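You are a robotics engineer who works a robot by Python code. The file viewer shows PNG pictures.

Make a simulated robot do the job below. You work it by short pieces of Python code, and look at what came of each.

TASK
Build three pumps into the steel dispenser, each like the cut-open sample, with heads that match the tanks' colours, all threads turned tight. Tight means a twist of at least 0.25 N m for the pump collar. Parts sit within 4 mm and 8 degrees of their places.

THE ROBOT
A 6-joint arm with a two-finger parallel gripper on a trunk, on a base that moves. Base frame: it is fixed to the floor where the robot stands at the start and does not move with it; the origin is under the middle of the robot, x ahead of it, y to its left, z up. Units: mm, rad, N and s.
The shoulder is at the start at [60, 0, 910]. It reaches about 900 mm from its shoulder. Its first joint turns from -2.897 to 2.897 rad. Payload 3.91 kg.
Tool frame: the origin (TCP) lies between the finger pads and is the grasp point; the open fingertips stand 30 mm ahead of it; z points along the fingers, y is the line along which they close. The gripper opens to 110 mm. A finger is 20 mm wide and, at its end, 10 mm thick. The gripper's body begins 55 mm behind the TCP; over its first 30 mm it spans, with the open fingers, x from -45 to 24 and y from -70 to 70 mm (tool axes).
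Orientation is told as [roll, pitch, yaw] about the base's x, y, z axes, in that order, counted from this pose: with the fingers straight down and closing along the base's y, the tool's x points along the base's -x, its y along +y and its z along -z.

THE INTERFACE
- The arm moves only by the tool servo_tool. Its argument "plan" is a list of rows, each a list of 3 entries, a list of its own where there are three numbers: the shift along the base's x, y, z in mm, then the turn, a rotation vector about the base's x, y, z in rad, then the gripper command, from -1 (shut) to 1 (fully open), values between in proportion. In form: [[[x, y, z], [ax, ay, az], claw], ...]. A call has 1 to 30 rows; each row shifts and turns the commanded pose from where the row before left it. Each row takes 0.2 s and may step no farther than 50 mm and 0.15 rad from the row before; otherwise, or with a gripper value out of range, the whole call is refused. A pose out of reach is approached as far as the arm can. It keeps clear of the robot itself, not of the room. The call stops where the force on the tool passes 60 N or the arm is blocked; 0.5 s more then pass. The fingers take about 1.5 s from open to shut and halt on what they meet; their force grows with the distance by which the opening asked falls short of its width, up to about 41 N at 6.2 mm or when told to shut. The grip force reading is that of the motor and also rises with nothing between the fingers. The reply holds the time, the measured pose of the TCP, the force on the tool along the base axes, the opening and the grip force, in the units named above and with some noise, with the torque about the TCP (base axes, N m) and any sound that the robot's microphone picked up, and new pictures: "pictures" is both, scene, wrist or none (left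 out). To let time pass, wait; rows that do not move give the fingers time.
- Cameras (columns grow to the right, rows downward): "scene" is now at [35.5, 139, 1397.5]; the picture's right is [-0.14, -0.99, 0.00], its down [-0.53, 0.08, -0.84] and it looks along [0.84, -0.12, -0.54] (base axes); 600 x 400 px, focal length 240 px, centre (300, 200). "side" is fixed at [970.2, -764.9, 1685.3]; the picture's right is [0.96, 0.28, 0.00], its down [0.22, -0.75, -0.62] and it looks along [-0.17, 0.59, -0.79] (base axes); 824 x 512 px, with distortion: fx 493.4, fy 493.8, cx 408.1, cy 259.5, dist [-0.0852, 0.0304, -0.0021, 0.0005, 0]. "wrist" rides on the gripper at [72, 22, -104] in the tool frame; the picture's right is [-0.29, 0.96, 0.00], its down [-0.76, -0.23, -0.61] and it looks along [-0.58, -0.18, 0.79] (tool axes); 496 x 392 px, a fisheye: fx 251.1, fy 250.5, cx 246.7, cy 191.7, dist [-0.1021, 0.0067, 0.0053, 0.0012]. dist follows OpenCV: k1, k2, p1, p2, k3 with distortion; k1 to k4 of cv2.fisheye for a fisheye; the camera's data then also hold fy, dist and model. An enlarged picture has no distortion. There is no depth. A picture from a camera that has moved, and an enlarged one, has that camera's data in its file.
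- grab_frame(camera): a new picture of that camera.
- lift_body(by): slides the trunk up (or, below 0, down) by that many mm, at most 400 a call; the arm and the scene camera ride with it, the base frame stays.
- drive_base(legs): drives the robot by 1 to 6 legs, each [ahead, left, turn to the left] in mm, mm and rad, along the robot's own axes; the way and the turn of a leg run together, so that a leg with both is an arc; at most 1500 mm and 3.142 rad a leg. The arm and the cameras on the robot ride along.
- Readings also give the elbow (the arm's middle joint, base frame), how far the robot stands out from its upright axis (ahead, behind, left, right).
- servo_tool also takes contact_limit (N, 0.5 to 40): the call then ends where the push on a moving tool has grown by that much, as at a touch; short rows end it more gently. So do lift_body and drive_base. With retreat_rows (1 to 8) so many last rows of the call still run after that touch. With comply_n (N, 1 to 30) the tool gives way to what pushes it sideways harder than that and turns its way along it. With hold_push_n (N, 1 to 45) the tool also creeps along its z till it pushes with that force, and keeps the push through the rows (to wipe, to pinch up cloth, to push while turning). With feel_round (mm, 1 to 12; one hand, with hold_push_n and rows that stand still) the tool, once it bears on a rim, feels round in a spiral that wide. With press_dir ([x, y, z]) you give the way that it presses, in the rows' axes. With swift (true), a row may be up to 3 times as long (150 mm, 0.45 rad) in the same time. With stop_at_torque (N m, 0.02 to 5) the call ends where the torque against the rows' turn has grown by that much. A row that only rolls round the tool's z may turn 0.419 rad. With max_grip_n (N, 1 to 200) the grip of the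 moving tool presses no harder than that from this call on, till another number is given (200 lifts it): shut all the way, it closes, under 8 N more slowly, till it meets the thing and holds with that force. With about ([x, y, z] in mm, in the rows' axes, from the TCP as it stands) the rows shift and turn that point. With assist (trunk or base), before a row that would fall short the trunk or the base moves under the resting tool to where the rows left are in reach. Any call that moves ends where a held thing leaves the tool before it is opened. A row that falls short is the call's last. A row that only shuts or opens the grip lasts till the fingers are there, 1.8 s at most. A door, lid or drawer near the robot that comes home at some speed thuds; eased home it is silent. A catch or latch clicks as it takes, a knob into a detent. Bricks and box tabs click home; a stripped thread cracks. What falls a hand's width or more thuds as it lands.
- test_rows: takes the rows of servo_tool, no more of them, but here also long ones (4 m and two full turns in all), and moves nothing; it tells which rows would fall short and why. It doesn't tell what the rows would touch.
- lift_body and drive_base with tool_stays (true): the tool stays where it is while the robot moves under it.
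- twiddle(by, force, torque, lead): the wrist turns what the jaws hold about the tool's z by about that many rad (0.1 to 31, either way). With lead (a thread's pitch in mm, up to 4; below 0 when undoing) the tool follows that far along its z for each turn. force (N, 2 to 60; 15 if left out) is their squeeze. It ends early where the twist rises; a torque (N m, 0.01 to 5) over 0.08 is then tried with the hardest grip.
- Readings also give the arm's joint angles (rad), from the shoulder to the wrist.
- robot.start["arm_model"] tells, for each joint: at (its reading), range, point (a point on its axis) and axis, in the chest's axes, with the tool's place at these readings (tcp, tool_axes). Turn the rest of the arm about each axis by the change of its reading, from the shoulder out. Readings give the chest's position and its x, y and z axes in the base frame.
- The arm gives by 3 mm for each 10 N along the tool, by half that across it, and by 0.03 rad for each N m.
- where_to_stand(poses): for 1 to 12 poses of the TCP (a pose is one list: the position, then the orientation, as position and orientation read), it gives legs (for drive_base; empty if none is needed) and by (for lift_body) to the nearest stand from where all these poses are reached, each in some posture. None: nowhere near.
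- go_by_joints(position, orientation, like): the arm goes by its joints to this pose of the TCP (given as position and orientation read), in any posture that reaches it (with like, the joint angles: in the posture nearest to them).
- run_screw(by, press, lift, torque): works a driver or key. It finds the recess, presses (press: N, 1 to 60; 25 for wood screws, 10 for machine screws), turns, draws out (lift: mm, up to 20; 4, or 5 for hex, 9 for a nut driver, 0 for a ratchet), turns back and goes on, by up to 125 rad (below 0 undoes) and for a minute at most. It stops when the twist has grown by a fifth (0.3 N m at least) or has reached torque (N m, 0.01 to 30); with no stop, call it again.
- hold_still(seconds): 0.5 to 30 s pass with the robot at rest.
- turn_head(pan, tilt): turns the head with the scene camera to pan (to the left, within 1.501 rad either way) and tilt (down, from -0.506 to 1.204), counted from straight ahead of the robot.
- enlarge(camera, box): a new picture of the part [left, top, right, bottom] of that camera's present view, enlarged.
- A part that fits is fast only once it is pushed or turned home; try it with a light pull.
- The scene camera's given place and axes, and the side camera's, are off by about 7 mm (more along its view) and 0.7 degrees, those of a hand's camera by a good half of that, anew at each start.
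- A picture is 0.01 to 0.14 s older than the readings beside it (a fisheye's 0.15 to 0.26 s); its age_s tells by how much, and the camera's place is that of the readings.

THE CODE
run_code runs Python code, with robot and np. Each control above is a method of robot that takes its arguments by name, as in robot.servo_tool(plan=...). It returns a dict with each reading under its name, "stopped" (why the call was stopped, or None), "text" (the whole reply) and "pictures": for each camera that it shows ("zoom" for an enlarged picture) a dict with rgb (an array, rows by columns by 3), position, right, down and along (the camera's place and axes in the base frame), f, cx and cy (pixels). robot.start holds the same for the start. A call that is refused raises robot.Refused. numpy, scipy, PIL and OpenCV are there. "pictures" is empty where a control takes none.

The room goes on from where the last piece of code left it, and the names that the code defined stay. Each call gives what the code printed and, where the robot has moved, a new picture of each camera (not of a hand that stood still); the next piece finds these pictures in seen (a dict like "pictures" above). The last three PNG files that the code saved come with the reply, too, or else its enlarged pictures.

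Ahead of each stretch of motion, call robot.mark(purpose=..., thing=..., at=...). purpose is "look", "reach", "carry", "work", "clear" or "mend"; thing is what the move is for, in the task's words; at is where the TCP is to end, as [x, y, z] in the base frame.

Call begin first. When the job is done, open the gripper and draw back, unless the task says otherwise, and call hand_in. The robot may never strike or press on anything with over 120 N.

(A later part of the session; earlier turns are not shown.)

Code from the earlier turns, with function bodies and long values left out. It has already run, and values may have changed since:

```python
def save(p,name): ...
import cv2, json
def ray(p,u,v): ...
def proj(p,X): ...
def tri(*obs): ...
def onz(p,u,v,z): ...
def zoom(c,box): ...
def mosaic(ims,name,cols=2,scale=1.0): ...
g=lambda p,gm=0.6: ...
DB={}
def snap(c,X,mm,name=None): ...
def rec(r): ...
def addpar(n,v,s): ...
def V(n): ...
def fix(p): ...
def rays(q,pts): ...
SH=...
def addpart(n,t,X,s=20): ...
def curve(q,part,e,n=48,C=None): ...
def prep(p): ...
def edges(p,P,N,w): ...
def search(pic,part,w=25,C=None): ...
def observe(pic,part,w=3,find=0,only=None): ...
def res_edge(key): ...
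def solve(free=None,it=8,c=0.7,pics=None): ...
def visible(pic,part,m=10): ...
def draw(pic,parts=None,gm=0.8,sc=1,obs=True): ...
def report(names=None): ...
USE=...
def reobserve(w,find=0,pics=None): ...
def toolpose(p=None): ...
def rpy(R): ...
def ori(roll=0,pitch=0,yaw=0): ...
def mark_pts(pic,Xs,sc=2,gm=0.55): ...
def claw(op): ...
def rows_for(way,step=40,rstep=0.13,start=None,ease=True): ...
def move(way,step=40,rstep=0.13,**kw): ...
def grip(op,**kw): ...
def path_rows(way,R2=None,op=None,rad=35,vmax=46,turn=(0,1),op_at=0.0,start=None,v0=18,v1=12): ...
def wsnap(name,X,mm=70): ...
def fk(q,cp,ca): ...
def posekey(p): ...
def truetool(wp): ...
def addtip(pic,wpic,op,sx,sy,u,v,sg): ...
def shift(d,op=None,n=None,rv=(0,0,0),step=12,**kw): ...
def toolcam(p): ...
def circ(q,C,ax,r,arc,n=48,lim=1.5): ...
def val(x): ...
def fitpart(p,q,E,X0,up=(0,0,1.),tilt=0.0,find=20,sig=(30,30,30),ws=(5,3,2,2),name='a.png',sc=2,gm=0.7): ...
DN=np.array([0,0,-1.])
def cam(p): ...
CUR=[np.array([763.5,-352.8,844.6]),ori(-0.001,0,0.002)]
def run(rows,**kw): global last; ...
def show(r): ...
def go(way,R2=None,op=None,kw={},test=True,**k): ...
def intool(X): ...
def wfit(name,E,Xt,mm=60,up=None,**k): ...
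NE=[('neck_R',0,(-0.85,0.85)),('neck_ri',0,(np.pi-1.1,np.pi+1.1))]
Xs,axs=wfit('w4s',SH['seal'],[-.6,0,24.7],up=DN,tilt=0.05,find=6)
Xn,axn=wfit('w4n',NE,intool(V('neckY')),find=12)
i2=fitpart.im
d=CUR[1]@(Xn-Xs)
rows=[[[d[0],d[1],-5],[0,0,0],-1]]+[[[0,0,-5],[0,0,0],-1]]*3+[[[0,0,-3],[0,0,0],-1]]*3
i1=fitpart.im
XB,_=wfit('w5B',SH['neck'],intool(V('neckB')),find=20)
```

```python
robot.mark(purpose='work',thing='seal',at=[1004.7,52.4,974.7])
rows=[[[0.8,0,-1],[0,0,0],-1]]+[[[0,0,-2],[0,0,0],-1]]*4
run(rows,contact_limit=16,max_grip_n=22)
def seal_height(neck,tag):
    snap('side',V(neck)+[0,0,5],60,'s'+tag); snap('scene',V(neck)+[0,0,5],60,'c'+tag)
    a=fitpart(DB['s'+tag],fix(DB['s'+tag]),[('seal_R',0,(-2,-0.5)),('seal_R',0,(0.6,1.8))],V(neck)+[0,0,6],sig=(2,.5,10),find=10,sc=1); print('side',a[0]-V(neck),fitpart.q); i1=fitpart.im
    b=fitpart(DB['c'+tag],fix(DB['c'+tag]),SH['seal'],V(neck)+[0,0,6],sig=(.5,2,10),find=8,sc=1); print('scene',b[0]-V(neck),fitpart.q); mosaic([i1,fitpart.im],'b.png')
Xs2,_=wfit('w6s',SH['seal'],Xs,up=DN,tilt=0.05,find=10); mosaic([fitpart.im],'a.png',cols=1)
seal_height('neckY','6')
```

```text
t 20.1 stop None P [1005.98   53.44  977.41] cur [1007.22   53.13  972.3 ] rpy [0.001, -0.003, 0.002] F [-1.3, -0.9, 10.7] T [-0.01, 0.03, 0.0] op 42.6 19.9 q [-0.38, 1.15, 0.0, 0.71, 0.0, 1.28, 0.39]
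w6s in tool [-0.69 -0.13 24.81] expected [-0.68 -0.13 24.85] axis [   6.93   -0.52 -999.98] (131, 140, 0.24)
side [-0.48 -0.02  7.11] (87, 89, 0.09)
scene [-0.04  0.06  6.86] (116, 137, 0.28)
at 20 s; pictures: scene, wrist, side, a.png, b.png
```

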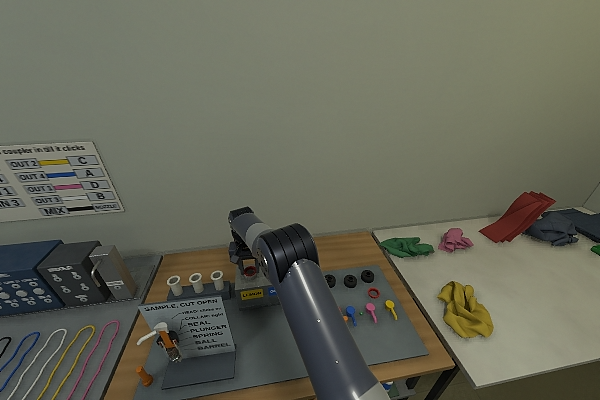

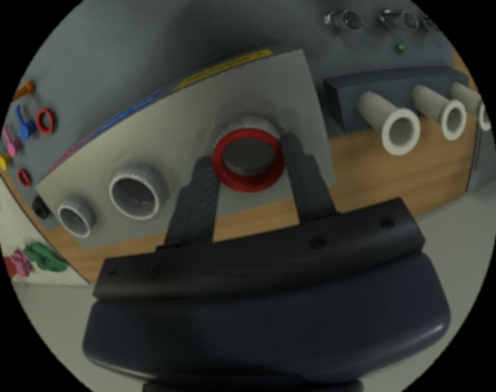

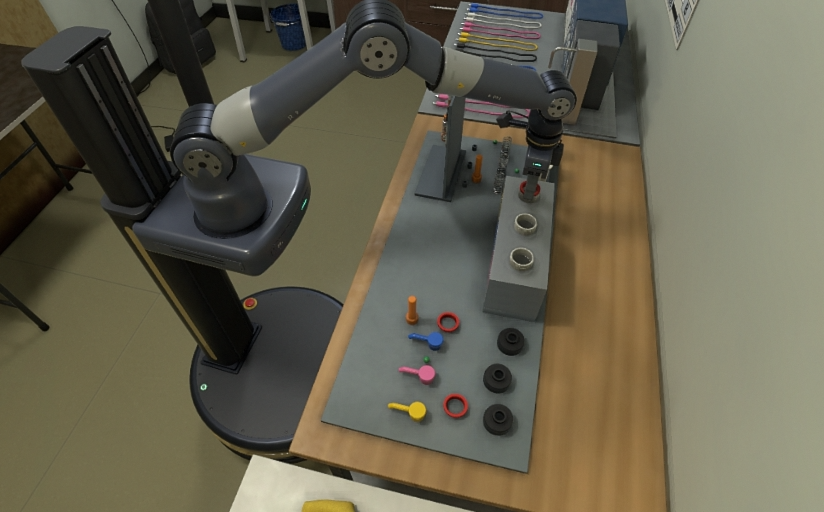

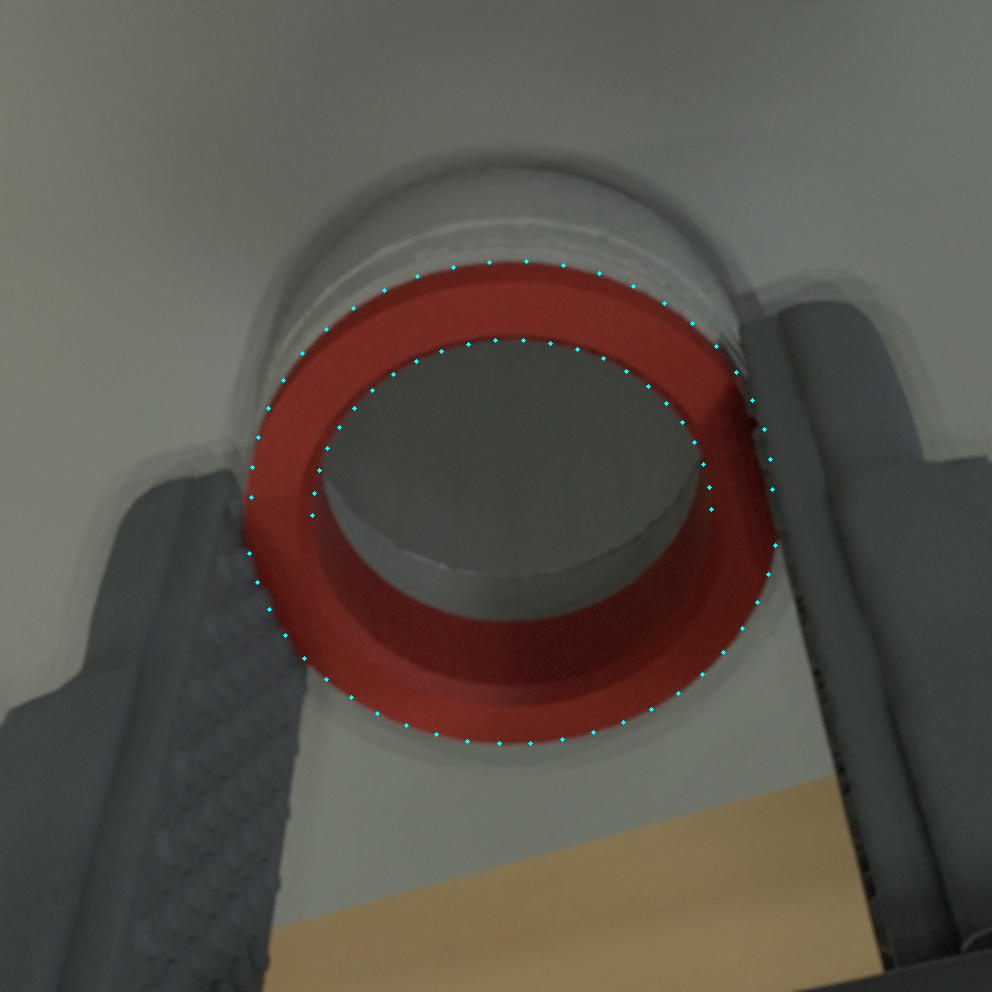

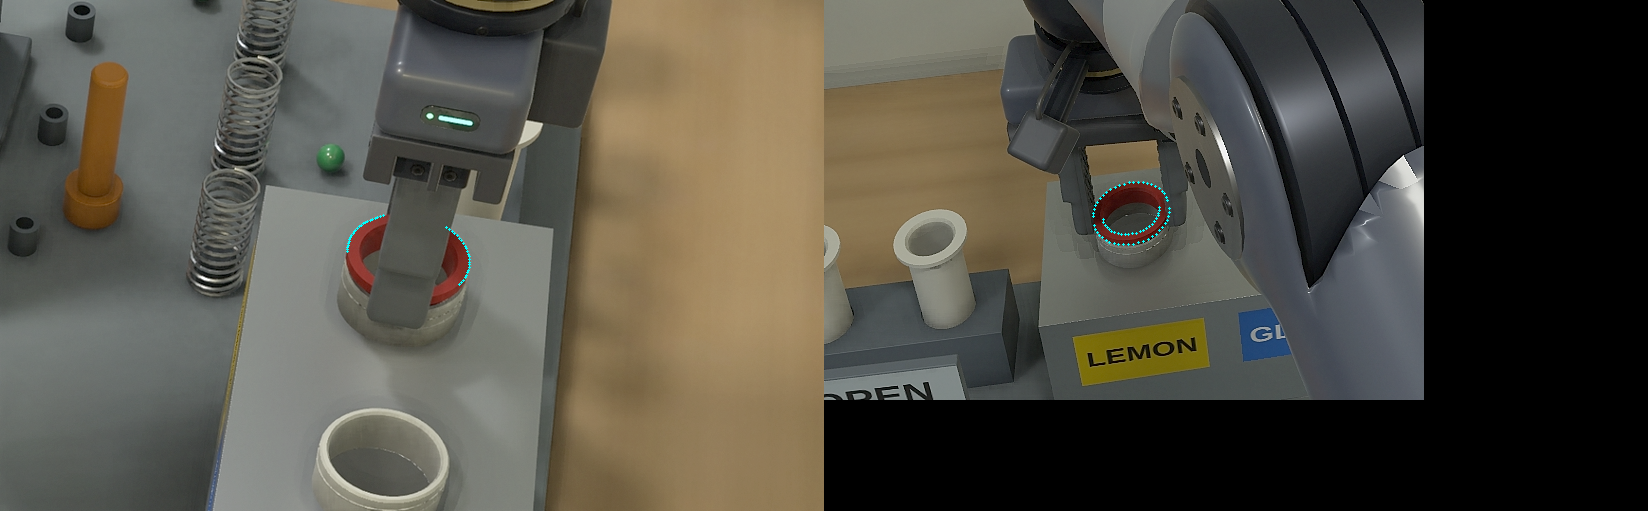

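```python
run([[[0,0,-2],[0,0,0],-1]]*4,contact_limit=16)
Xs2,_=wfit('w7s',SH['seal'],Xs,up=DN,tilt=0.05,find=10); mosaic([fitpart.im],'a.png',cols=1)
seal_height('neckY','7')
```

```text
t 21.1 stop None P [1005.18   54.13  975.81] cur [1007.22   53.13  964.3 ] rpy [-0.002, -0.006, 0.001] F [-2.3, -2.2, 23.5] T [-0.06, 0.1, 0.0] op 42.6 19.6 q [-0.38, 1.15, 0.0, 0.71, -0.0, 1.28, 0.39]
w7s in tool [-0.68 -0.13 24.78] expected [-0.68 -0.13 24.85] axis [   6.32   -0.43 -999.98] (130, 141, 0.27)
side [-0.46 -0.03  7.1 ] (88, 90, 0.13)
scene [-0.1   0.12  6.99] (113, 137, 0.28)
at 21 s; pictures: scene, wrist, side, a.png, b.png
```

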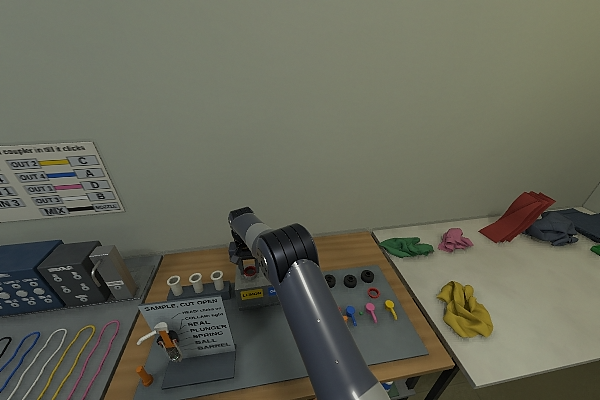

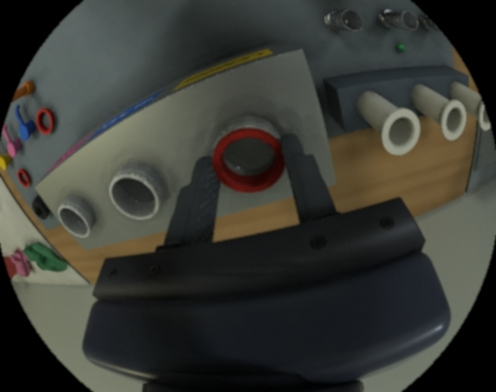

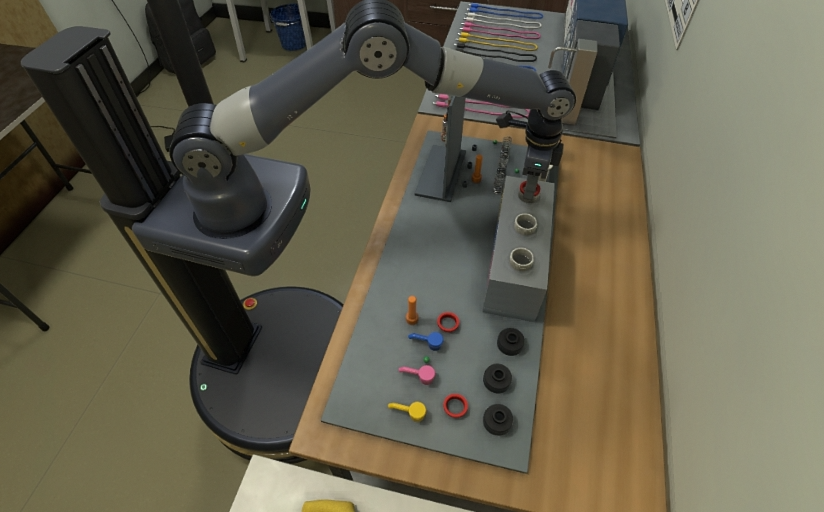

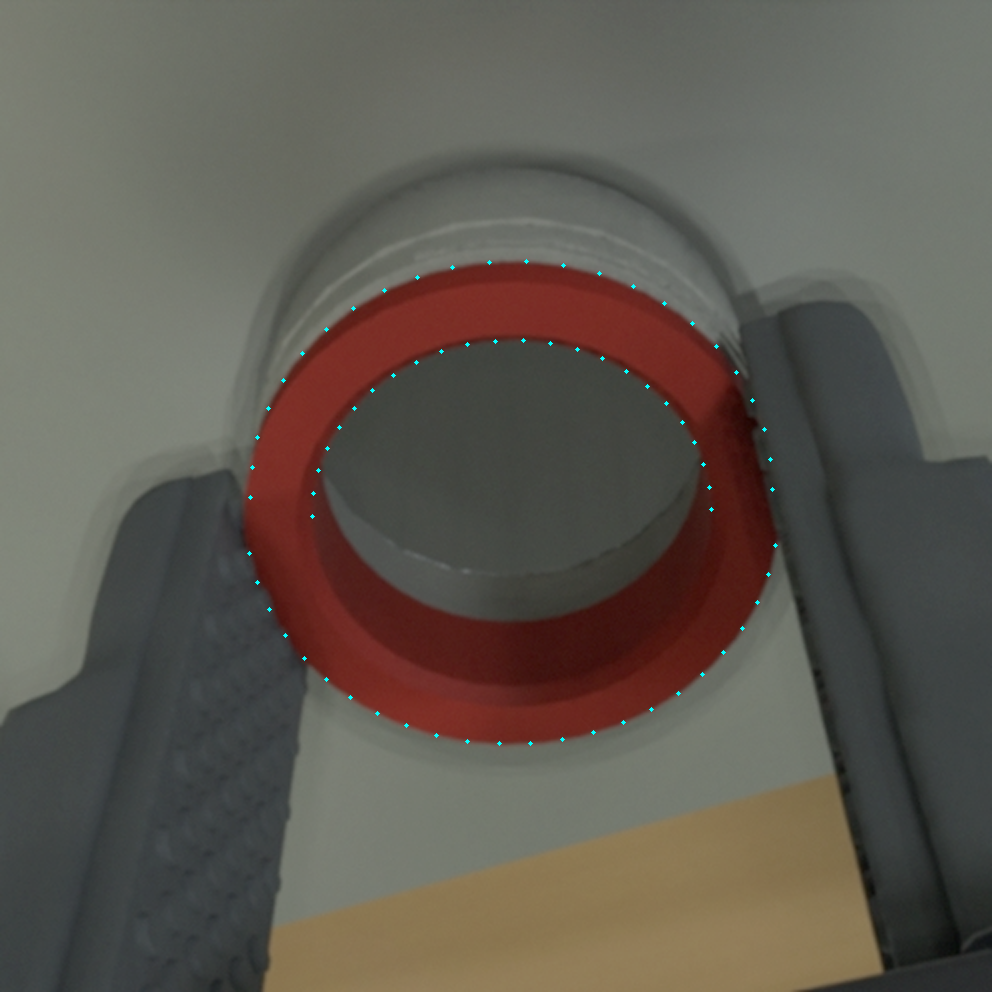

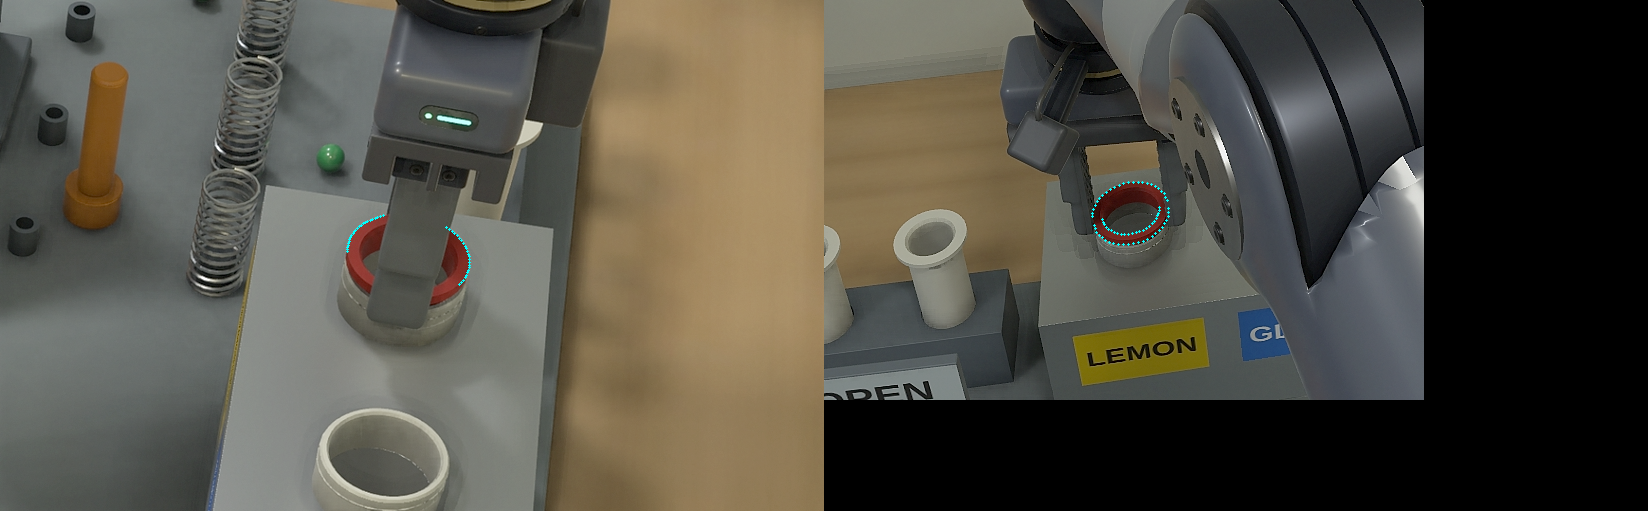

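```python
def crop(pic,X,half,sc,gm=0.7,pts=None):
    p=DB[pic]; q=fix(p); u,v=proj(q,X)[0]; H,W=p['rgb'].shape[:2]; l=int(np.clip(u-half,0,W-2*half)); t=int(np.clip(v-half,0,H-2*half))
    im=cv2.resize(np.ascontiguousarray(g(p,gm)[t:t+2*half,l:l+2*half]),None,fx=sc,fy=sc,interpolation=cv2.INTER_CUBIC)
    if pts is not None:
        for a in proj(q,pts): cv2.circle(im,(int((a[0]-l)*sc),int((a[1]-t)*sc)),2,(0,255,255),-1)
    return im
ring=lambda C,r,n=36:[np.array(C)+[r*np.cos(t),r*np.sin(t),0] for t in np.linspace(0,2*np.pi,n,endpoint=False)]
mosaic([crop('s7',V('neckY'),90,5,pts=ring(V('neckY'),22.07)),crop('c7',V('neckY'),56,8,pts=ring(V('neckY'),22.07))],'a.png')
mosaic([crop('s7',V('neckB'),90,5,pts=ring(V('neckB'),22.07)),crop('s0_neck',V('neckY'),90,5)],'b.png')
```

```text
at 21 s; pictures: a.png, b.png
```

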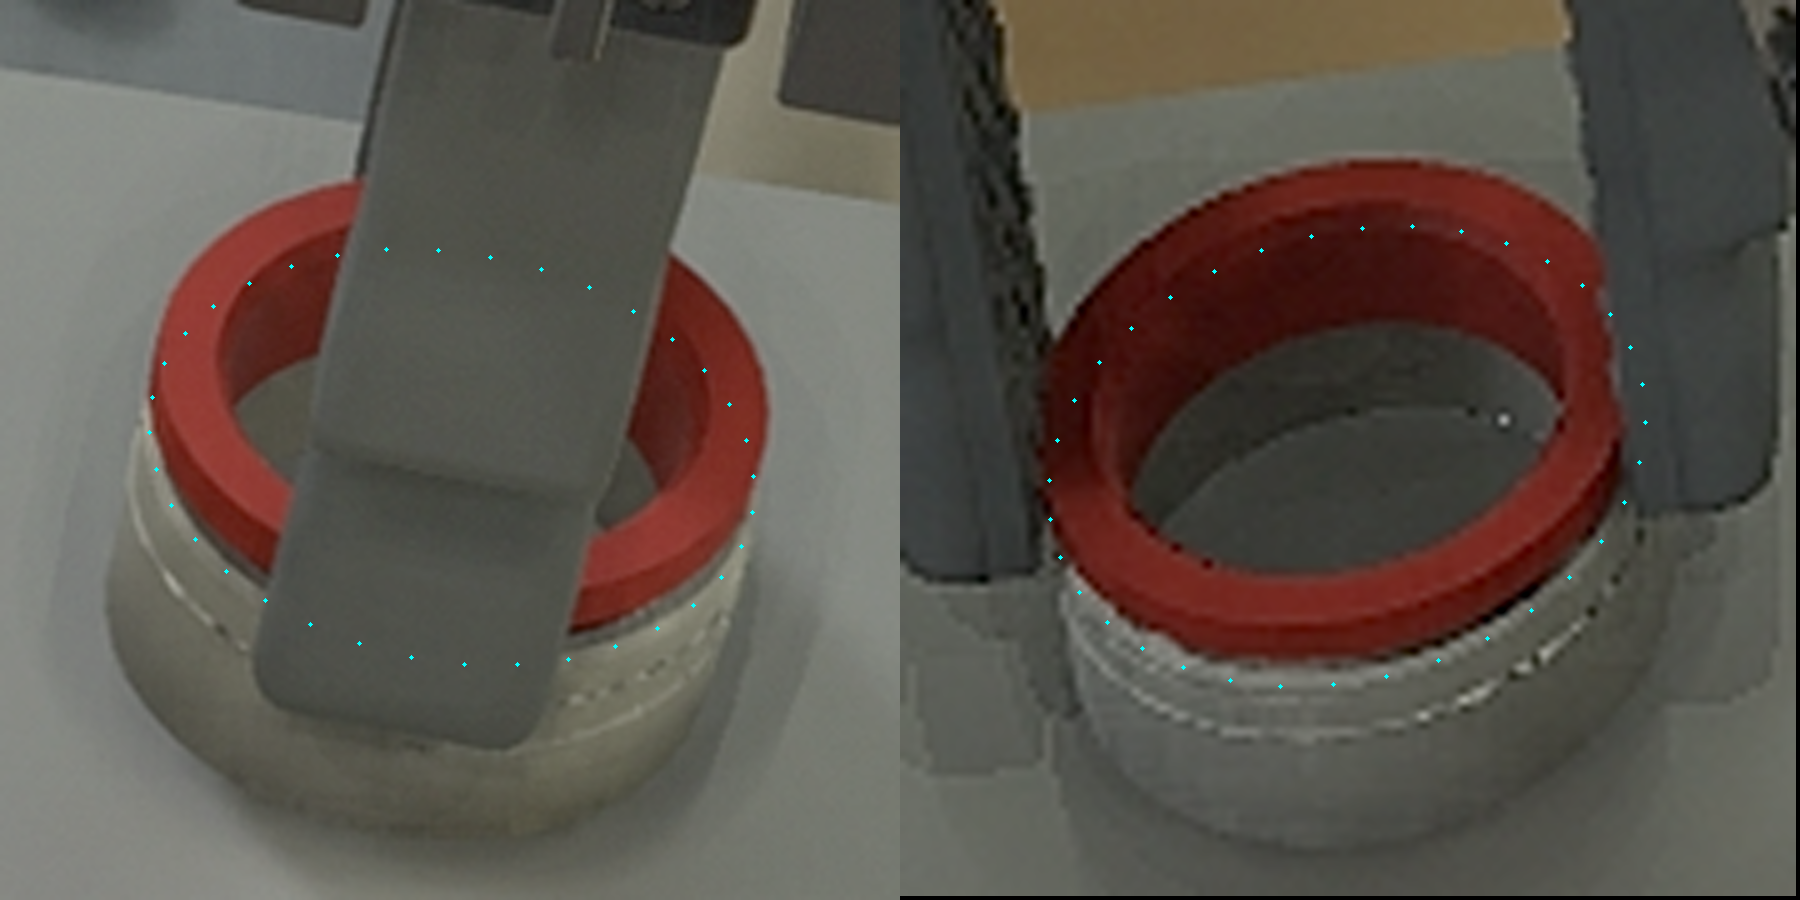

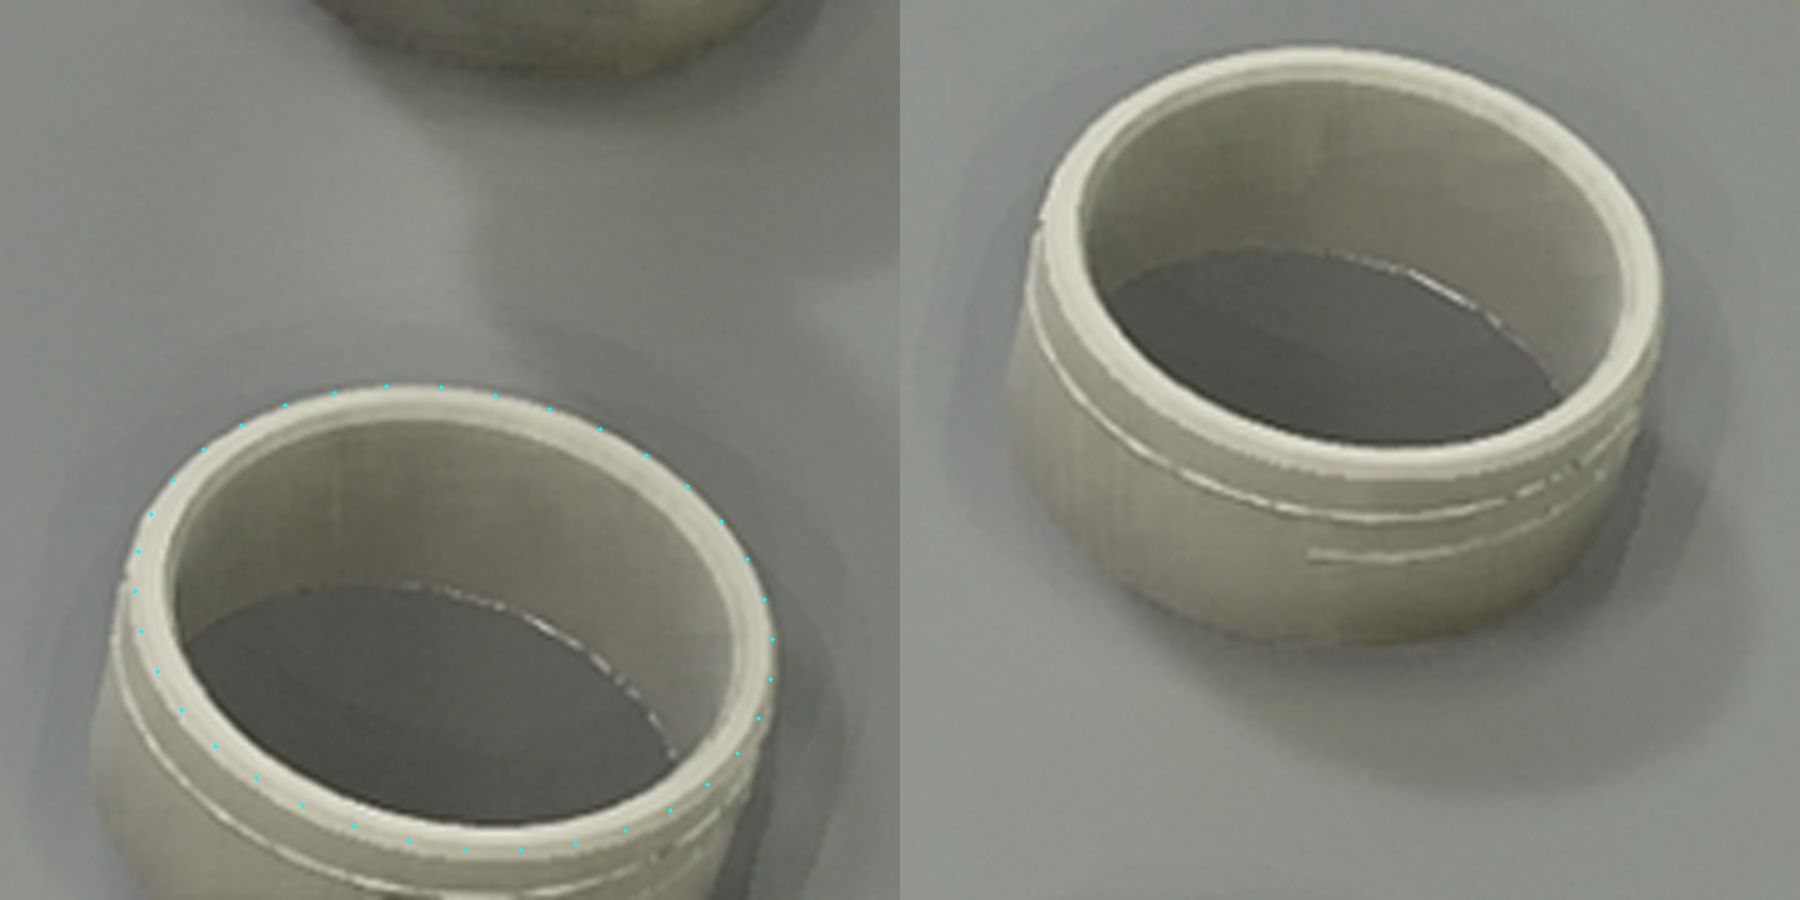

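```python
robot.mark(purpose='clear',thing='seal',at=[1004.7,52.4,980])
run([[[0,0,7],[0,0,0],-1],[[0,0,7],[0,0,0],-1],[[0,0,0],[0,0,0],claw(54)]],max_grip_n=200)
seal_height('neckY','8')
mosaic([crop('s8',V('neckY'),90,5,pts=ring(V('neckY'),22.07)),crop('c8',V('neckY'),56,8,pts=ring(V('neckY'),22.07))],'a.png')
Xs2,_=wfit('w8s',SH['seal'],Xs+[0,0,2],up=DN,tilt=0.05,find=15)
```

```text
t 22.0 stop None P [1008.08   53.11  977.67] cur [1007.22   53.13  978.3 ] rpy [-0.002, 0.002, 0.001] F [0.5, 0.7, -0.1] T [0.02, -0.04, -0.01] op 54.2 0.0 q [-0.38, 1.15, 0.0, 0.7, 0.0, 1.29, 0.39]
side [-0.4  -0.03  4.41] (84, 90, 0.08)
scene [0.15 0.06 4.5 ] (144, 144, 0.15)
w8s in tool [-0.23 -0.39 27.96] expected [-0.68 -0.13 26.85] axis [   4.27   -0.32 -999.99] (136, 142, 0.23)
at 22 s; pictures: scene, wrist, side, b.png, a.png
```

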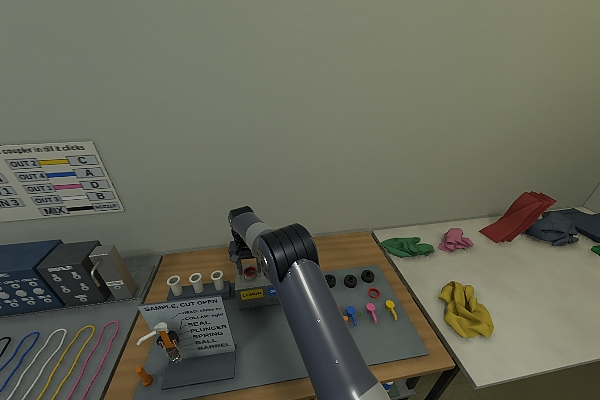

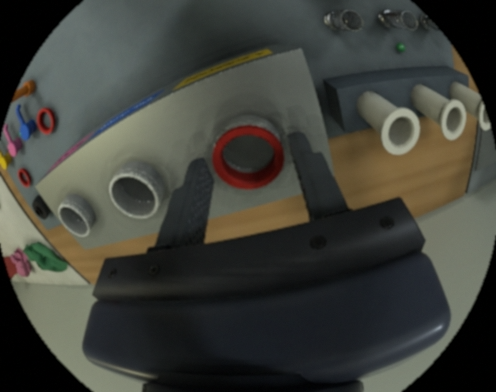

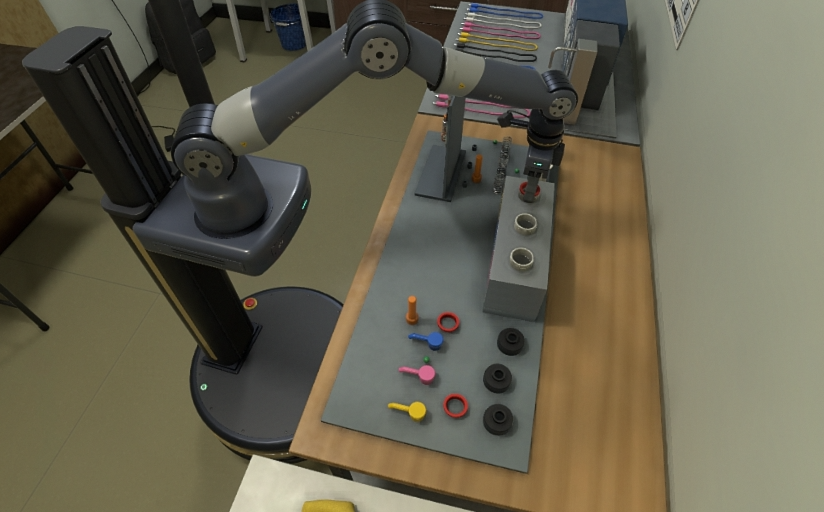

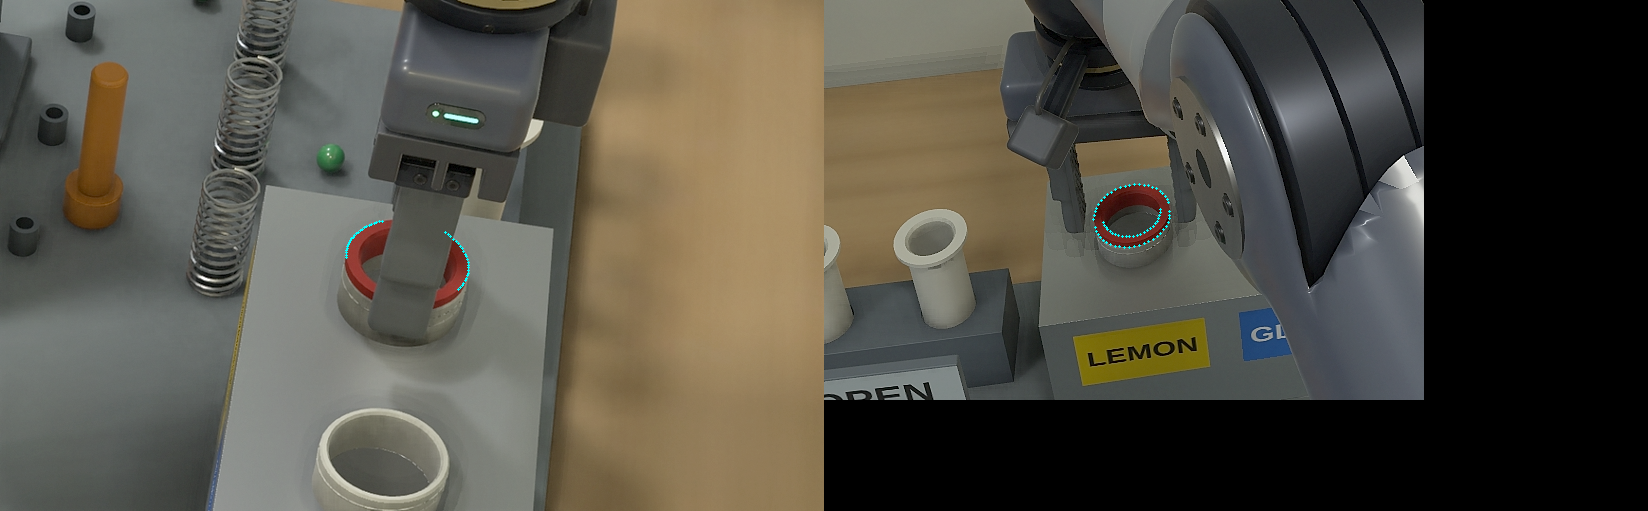

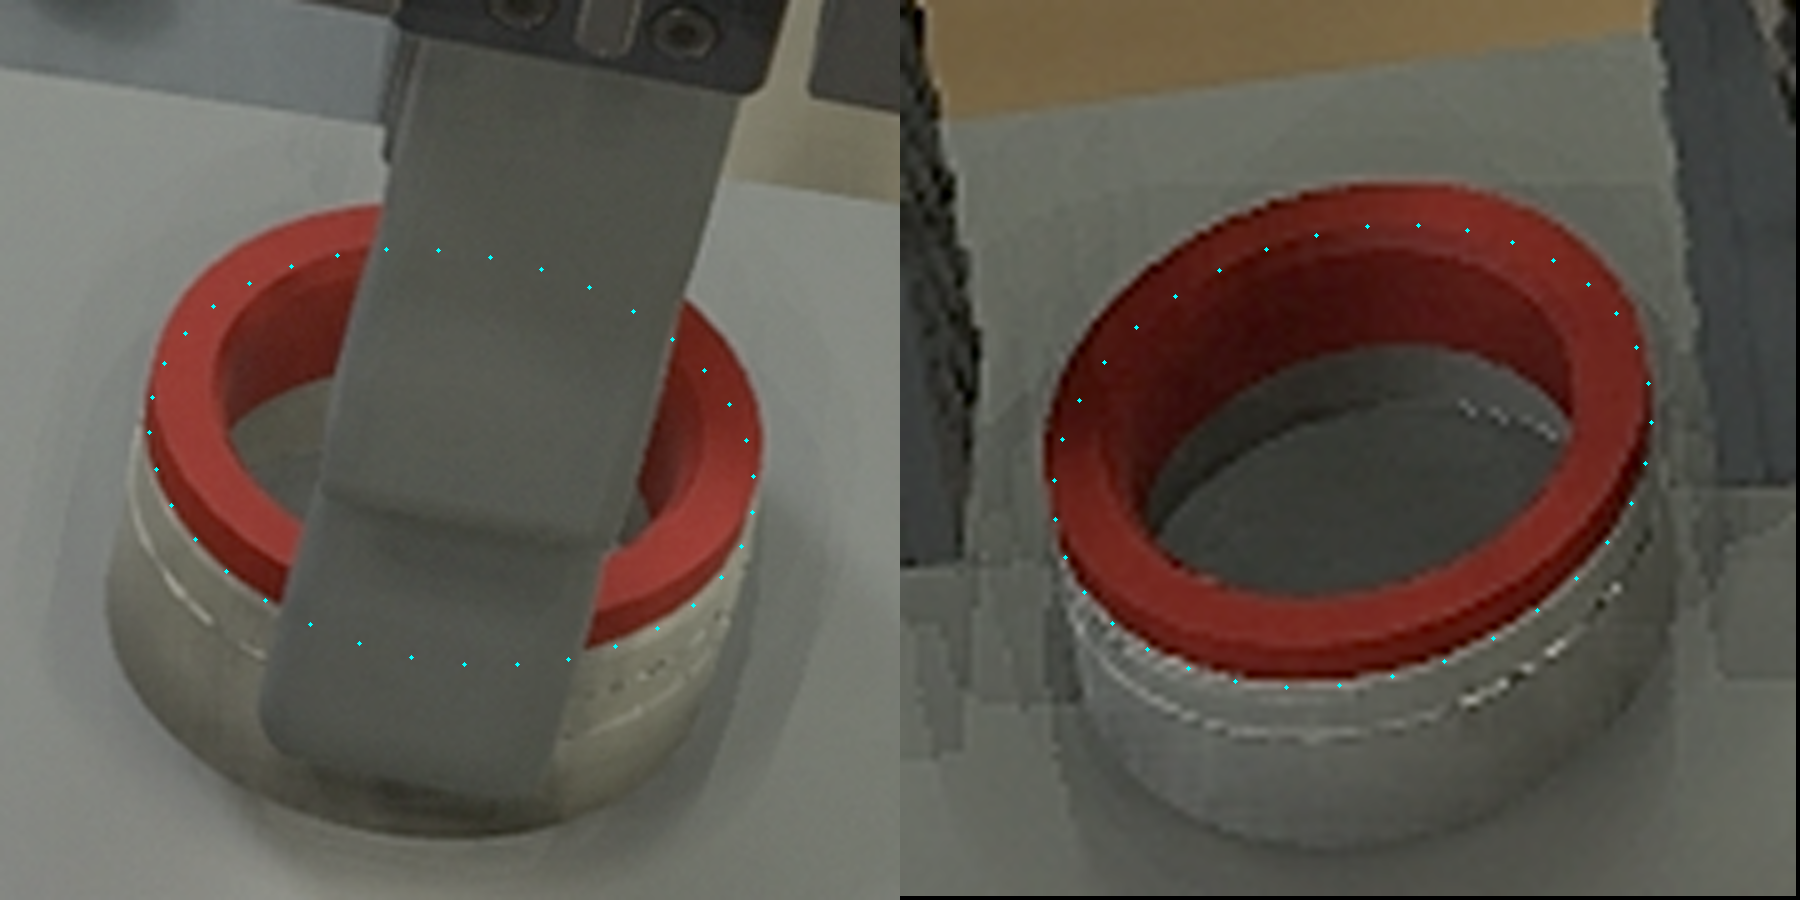

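```python
CUR[0]=np.array([1004.8,52.8,978.3]); CUR[1]=ori(-0.001,0.0,0.001)
snap('scene',[780,220,1000],260,'c8_board')
mosaic([g(DB['c0_top'],.8),g(DB['c0_left'],.8),g(DB['c0_sample'],.8),g(DB['c8_board'],.8)],'a.png',scale=1.5)
mosaic([g(DB['s0_spring'],.8)],'b.png',cols=1,scale=2); mosaic([g(DB['w4_spr'],.7)],'c.png',cols=1,scale=3)
```

```text
at 22 s; pictures: a.png, b.png, c.png
```

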